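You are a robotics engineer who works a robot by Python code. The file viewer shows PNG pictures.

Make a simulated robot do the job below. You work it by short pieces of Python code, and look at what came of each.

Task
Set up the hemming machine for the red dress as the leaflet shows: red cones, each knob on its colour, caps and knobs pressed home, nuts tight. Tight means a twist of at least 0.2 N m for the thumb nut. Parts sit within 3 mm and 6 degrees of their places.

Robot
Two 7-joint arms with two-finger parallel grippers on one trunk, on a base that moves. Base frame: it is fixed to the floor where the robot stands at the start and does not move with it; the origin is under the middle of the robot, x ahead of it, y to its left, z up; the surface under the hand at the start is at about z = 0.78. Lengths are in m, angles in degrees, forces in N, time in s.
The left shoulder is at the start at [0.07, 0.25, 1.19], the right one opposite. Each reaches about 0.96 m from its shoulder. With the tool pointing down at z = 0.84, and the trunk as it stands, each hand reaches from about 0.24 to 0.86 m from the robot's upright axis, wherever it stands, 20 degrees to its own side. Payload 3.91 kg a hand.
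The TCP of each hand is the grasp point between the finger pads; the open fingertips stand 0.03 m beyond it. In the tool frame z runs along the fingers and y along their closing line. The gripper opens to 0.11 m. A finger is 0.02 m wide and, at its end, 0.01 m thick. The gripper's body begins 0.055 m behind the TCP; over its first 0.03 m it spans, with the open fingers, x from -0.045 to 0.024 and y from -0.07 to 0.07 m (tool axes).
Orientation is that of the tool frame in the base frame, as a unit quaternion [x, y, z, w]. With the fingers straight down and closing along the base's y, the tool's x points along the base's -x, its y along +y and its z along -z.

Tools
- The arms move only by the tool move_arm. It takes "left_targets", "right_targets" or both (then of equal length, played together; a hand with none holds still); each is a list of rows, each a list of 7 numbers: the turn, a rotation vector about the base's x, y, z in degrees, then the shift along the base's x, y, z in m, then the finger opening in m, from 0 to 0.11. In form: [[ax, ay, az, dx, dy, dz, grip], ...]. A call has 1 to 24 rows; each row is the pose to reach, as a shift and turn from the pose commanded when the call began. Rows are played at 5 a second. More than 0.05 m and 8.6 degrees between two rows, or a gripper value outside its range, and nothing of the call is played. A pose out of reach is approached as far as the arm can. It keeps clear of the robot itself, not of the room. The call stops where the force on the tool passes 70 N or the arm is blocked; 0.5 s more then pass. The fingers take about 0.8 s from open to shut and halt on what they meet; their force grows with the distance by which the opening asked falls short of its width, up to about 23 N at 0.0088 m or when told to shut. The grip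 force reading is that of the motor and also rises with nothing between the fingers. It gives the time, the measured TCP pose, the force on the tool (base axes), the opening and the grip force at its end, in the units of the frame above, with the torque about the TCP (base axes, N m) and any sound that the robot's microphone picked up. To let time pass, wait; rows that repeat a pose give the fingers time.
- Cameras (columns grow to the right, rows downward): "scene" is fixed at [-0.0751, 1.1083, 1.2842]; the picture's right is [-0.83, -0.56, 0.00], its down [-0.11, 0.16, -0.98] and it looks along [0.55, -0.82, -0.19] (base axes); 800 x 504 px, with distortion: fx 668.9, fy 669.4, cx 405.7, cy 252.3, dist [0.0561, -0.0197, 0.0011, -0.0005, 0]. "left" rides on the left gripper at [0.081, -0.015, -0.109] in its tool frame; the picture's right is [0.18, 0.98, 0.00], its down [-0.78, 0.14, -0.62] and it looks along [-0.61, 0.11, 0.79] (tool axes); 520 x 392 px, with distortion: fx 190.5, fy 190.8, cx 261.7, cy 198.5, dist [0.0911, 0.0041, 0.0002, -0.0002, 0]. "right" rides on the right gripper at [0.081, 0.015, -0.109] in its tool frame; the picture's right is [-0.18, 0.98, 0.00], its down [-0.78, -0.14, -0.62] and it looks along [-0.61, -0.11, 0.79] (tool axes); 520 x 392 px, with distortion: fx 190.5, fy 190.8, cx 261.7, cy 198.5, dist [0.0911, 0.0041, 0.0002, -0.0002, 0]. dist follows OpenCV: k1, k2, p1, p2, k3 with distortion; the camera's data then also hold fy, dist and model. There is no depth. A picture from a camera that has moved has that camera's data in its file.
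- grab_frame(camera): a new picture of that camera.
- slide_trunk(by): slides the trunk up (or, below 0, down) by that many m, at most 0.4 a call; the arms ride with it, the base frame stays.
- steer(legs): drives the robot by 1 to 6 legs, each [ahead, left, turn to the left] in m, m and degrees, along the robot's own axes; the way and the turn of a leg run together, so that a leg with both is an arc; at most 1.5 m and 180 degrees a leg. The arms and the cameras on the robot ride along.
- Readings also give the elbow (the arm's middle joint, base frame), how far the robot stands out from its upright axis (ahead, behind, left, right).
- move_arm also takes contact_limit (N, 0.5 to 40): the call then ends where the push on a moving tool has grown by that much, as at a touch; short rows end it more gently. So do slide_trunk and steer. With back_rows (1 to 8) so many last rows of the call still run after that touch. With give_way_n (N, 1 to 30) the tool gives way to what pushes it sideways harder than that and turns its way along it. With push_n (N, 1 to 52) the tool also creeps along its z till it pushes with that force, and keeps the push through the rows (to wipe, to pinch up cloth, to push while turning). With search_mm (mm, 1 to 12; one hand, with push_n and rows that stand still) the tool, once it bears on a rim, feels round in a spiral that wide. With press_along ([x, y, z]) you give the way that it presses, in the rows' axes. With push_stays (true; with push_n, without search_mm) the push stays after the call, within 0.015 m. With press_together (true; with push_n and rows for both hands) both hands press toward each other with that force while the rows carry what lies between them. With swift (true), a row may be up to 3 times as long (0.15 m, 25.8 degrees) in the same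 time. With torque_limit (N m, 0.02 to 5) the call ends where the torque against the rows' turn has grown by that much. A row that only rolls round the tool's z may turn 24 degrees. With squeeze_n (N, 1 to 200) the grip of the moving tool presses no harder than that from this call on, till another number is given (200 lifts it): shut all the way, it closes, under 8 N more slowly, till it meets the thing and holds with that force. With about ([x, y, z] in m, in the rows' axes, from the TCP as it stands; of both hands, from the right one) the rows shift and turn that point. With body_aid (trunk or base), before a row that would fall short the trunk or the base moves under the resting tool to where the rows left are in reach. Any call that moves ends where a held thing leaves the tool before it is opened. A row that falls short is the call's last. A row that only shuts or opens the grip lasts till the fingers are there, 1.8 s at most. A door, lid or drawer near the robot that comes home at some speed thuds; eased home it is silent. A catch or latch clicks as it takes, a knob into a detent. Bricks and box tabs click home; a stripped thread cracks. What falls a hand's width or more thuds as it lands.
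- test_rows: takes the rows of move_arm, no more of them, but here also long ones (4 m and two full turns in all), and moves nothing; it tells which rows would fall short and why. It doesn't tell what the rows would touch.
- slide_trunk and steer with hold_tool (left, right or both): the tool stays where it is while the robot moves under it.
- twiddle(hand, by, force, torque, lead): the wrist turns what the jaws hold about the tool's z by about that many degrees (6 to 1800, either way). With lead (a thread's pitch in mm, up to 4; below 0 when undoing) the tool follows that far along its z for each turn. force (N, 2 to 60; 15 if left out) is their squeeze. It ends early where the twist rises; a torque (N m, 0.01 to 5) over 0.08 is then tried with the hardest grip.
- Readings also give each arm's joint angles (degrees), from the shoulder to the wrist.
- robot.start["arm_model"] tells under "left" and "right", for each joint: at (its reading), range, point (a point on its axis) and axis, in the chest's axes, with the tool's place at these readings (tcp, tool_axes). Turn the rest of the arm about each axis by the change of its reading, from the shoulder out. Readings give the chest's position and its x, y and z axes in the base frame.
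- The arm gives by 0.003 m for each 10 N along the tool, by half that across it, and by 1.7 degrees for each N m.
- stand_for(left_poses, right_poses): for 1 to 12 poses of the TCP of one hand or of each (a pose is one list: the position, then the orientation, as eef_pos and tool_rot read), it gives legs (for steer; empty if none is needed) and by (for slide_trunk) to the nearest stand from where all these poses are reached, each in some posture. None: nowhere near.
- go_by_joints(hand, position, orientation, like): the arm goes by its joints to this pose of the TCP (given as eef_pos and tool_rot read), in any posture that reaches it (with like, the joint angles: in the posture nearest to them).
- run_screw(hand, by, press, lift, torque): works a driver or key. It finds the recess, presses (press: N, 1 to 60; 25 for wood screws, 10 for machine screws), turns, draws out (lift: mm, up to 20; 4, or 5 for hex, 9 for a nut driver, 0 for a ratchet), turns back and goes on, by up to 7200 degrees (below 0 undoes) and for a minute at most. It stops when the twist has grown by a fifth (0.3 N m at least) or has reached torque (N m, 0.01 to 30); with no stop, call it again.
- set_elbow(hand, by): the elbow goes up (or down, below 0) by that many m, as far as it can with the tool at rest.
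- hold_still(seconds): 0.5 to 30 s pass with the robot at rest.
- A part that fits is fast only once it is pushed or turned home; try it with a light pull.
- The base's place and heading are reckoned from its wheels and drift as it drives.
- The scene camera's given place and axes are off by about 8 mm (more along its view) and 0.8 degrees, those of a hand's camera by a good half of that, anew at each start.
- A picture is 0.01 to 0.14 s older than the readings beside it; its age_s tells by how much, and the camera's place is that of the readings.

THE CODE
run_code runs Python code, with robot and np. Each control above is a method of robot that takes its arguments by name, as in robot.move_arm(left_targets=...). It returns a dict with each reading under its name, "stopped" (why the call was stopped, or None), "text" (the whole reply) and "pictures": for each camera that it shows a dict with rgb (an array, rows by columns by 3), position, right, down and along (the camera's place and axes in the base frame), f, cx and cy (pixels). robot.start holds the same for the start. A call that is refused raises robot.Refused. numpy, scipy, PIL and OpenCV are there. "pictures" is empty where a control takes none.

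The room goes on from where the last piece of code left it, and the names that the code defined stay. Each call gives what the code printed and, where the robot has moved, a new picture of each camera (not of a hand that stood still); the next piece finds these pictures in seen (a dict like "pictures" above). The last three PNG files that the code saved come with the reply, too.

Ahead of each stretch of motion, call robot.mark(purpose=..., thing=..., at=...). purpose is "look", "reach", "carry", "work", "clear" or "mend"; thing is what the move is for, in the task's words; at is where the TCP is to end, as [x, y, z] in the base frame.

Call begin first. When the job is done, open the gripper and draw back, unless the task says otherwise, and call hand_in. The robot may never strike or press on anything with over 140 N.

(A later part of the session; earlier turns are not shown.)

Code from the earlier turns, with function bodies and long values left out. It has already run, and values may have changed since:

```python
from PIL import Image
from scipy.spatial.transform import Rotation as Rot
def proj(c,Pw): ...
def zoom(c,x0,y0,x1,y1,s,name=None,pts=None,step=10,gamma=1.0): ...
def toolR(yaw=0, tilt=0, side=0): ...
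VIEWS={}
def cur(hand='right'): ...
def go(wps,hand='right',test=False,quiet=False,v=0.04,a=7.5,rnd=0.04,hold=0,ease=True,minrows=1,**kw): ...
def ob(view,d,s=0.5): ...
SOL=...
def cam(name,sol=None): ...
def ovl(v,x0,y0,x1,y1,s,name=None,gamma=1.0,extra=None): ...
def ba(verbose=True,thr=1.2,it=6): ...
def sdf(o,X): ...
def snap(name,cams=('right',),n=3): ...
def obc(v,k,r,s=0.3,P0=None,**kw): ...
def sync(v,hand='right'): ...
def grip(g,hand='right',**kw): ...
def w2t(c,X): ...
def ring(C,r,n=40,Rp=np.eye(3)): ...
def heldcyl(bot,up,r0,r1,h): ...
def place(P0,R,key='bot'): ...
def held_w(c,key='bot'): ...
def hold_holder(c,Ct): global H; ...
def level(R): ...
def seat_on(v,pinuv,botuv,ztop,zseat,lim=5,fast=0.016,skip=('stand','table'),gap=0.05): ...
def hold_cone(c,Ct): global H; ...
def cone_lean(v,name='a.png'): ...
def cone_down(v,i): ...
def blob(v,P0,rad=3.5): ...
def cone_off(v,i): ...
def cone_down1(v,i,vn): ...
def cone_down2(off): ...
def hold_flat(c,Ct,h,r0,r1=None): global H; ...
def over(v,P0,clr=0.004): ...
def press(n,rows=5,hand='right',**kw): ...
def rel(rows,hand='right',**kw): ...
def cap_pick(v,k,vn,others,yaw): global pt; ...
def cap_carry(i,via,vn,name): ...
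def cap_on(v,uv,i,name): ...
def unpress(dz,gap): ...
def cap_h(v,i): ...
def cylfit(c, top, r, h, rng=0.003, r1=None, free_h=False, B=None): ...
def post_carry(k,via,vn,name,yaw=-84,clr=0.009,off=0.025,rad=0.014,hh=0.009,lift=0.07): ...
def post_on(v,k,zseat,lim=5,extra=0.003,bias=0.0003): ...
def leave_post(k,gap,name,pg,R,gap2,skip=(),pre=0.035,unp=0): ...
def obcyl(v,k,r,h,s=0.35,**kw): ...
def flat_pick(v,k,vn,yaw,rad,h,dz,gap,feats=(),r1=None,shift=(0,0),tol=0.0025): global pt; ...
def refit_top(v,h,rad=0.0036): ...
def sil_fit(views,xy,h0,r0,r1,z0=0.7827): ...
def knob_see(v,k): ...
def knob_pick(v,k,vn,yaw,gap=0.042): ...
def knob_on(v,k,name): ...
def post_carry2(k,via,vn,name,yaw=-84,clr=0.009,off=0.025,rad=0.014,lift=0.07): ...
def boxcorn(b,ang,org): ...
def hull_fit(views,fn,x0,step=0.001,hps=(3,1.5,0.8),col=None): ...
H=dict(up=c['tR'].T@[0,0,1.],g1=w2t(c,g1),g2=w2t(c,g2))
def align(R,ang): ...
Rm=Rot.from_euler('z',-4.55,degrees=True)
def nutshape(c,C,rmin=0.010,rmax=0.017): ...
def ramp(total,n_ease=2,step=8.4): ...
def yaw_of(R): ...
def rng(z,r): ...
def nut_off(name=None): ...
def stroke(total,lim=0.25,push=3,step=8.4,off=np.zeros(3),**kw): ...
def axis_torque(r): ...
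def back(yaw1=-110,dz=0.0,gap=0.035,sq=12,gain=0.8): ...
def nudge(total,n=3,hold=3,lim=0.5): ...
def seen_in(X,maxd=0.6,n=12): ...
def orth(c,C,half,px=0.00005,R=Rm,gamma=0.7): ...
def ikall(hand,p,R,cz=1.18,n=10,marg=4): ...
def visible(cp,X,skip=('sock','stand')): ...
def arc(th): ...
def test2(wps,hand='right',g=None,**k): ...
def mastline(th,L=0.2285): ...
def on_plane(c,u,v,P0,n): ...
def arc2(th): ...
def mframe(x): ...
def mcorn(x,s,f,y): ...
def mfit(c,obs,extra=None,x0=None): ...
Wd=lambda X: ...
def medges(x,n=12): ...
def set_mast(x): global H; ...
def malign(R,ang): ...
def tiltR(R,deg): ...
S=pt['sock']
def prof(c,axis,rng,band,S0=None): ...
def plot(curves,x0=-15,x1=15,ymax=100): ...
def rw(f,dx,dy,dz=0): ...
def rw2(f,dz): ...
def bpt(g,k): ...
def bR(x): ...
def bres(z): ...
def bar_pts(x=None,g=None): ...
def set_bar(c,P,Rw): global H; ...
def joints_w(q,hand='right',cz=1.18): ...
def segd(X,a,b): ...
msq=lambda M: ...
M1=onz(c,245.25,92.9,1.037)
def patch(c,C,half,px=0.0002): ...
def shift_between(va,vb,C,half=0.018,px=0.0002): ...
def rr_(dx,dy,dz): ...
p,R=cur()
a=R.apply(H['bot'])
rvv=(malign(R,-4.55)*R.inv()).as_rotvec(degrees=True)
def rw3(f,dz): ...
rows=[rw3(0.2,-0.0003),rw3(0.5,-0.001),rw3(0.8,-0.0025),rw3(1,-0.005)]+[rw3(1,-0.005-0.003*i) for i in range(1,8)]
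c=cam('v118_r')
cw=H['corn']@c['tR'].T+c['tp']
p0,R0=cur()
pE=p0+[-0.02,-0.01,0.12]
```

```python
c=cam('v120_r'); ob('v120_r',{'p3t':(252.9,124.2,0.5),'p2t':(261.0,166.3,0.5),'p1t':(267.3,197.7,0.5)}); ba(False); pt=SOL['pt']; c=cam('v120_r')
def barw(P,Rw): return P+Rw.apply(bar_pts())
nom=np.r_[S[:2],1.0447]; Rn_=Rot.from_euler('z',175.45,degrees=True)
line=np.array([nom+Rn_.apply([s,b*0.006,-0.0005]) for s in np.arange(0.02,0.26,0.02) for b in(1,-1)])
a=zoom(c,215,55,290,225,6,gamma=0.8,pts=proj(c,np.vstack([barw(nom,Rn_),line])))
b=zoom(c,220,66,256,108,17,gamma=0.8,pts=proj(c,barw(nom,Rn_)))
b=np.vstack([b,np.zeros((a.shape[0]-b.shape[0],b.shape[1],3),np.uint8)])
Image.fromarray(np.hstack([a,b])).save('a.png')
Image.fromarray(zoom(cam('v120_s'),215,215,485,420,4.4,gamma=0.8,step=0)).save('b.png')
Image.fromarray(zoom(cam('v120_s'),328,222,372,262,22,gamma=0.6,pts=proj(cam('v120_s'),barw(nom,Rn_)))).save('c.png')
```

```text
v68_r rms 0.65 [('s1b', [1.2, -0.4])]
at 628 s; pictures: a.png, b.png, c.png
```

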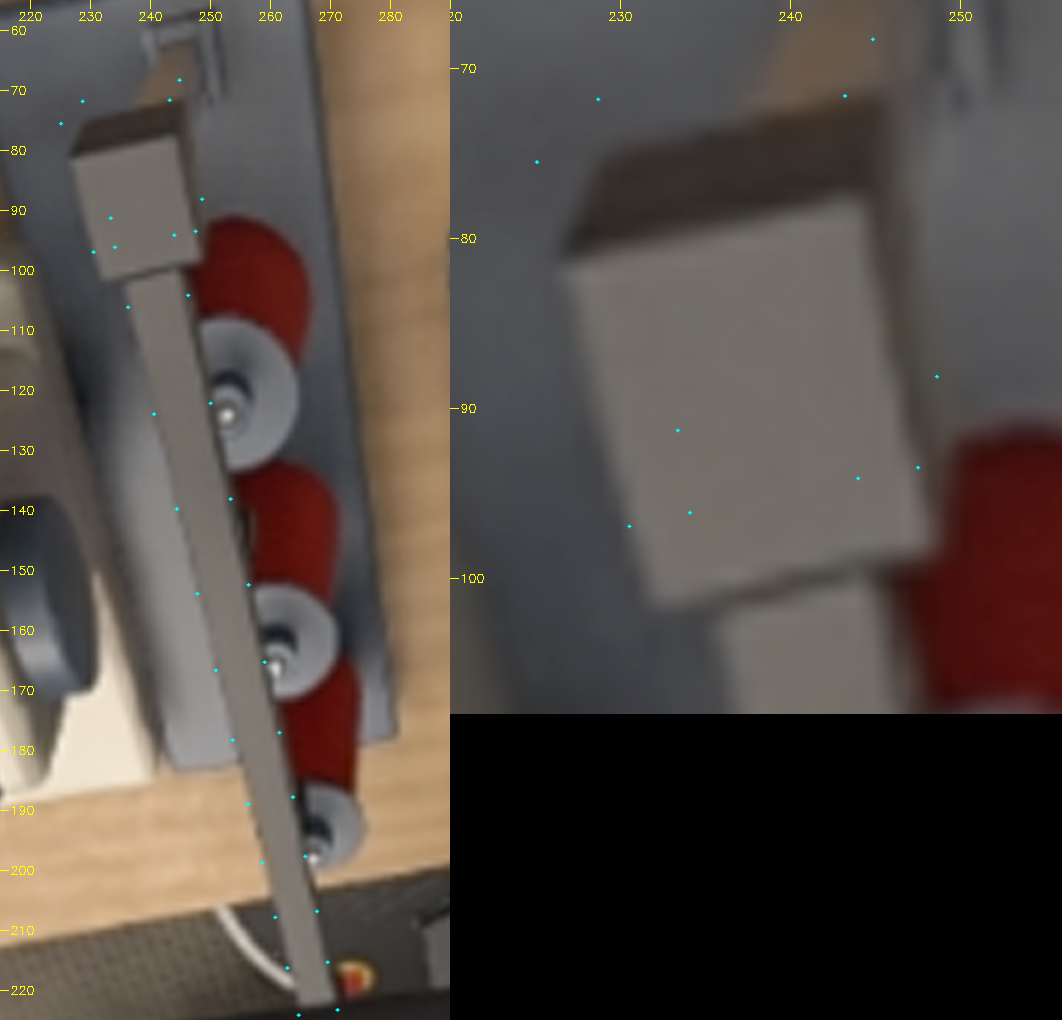

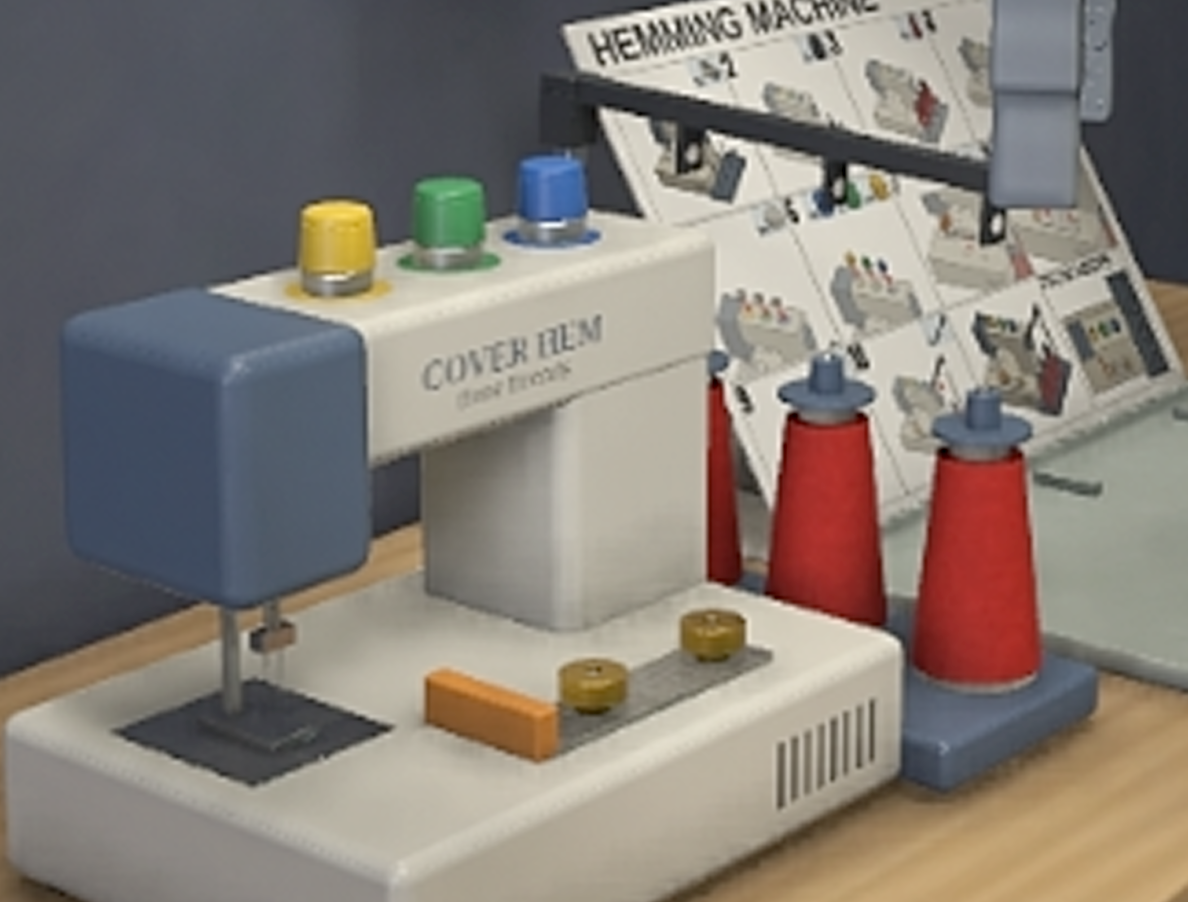

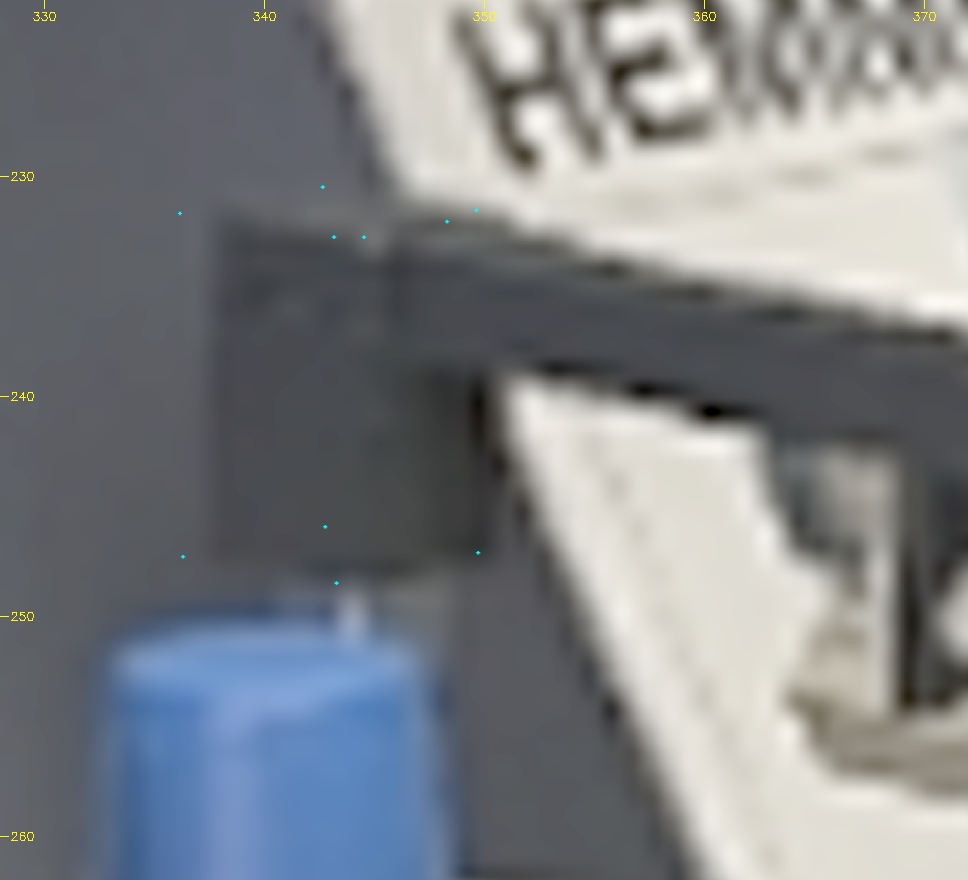

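```python
p0,R0=cur(); pF=np.array([0.60,-0.10,1.19]); RF=toolR(-165,0)
t=test2([(pF,RF,0.11)])
if 'every row' in t['text']:
    robot.mark(purpose='clear',thing='hemming machine',at=[float(x) for x in pF])
    r=go([(pF,RF,0.11)])
r=robot.hold_still(seconds=2)
snap('v121',['scene'])
A=cam('v120_s')['rgb'].astype(float); B=cam('v121_s')['rgb'].astype(float)
Image.fromarray(np.vstack([zoom(cam(v),325,215,465,275,8,gamma=0.6) for v in('v120_s','v121_s')])).save('b.png')
v0=[k for k in VIEWS if k.endswith('_s')][0]; print(v0)
Image.fromarray(np.hstack([zoom(cam(v),330,195,640,400,1.9,gamma=0.8,step=0) for v in(v0,'v121_s')])).save('a.png')
```

```text
6 rows; every row is in reach
t 629.5 pos [ 0.6011 -0.1     1.1898] z [ 0.0012  0.0062 -1.    ] x [0.9651 0.2617 0.0028] F [-0.4, 0.2, -0.9] M [0.0, 0.02, 0.0] gap 0.1078 gf 0.0 
   q [116.5, 61.1, -89.8, 106.9, -70.3, 107.8, 58.3] stopped: None
   > right joints allow a turn about the tool's z of: [110.0, -230.0]
v1_s
at 631 s; pictures: scene, right, b.png, a.png
```

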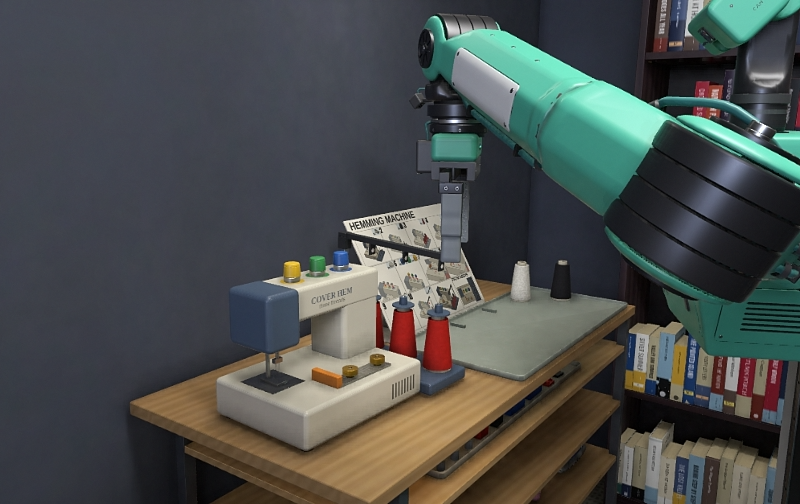

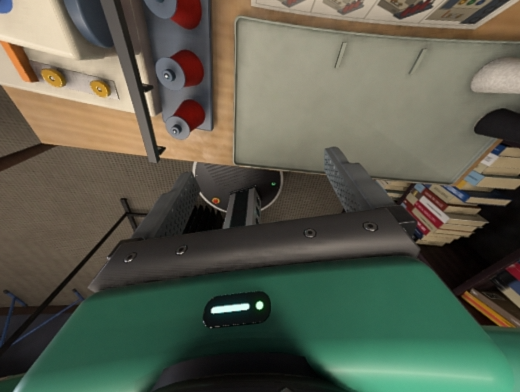

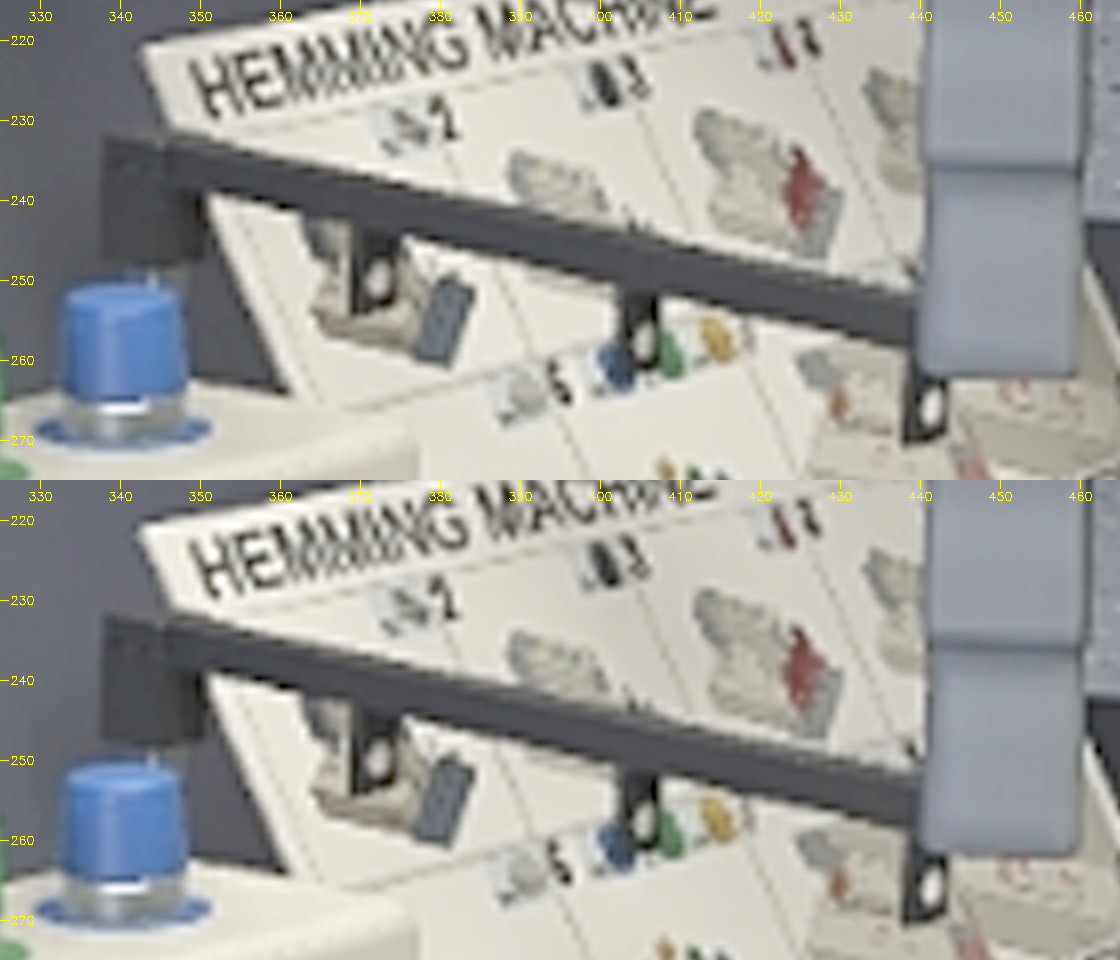

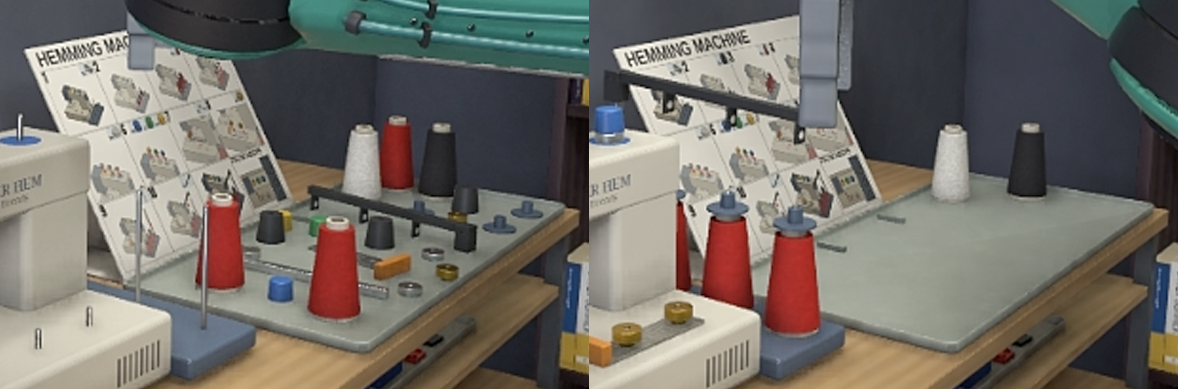

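Request:
hand_in()

```text
Handed in.
```

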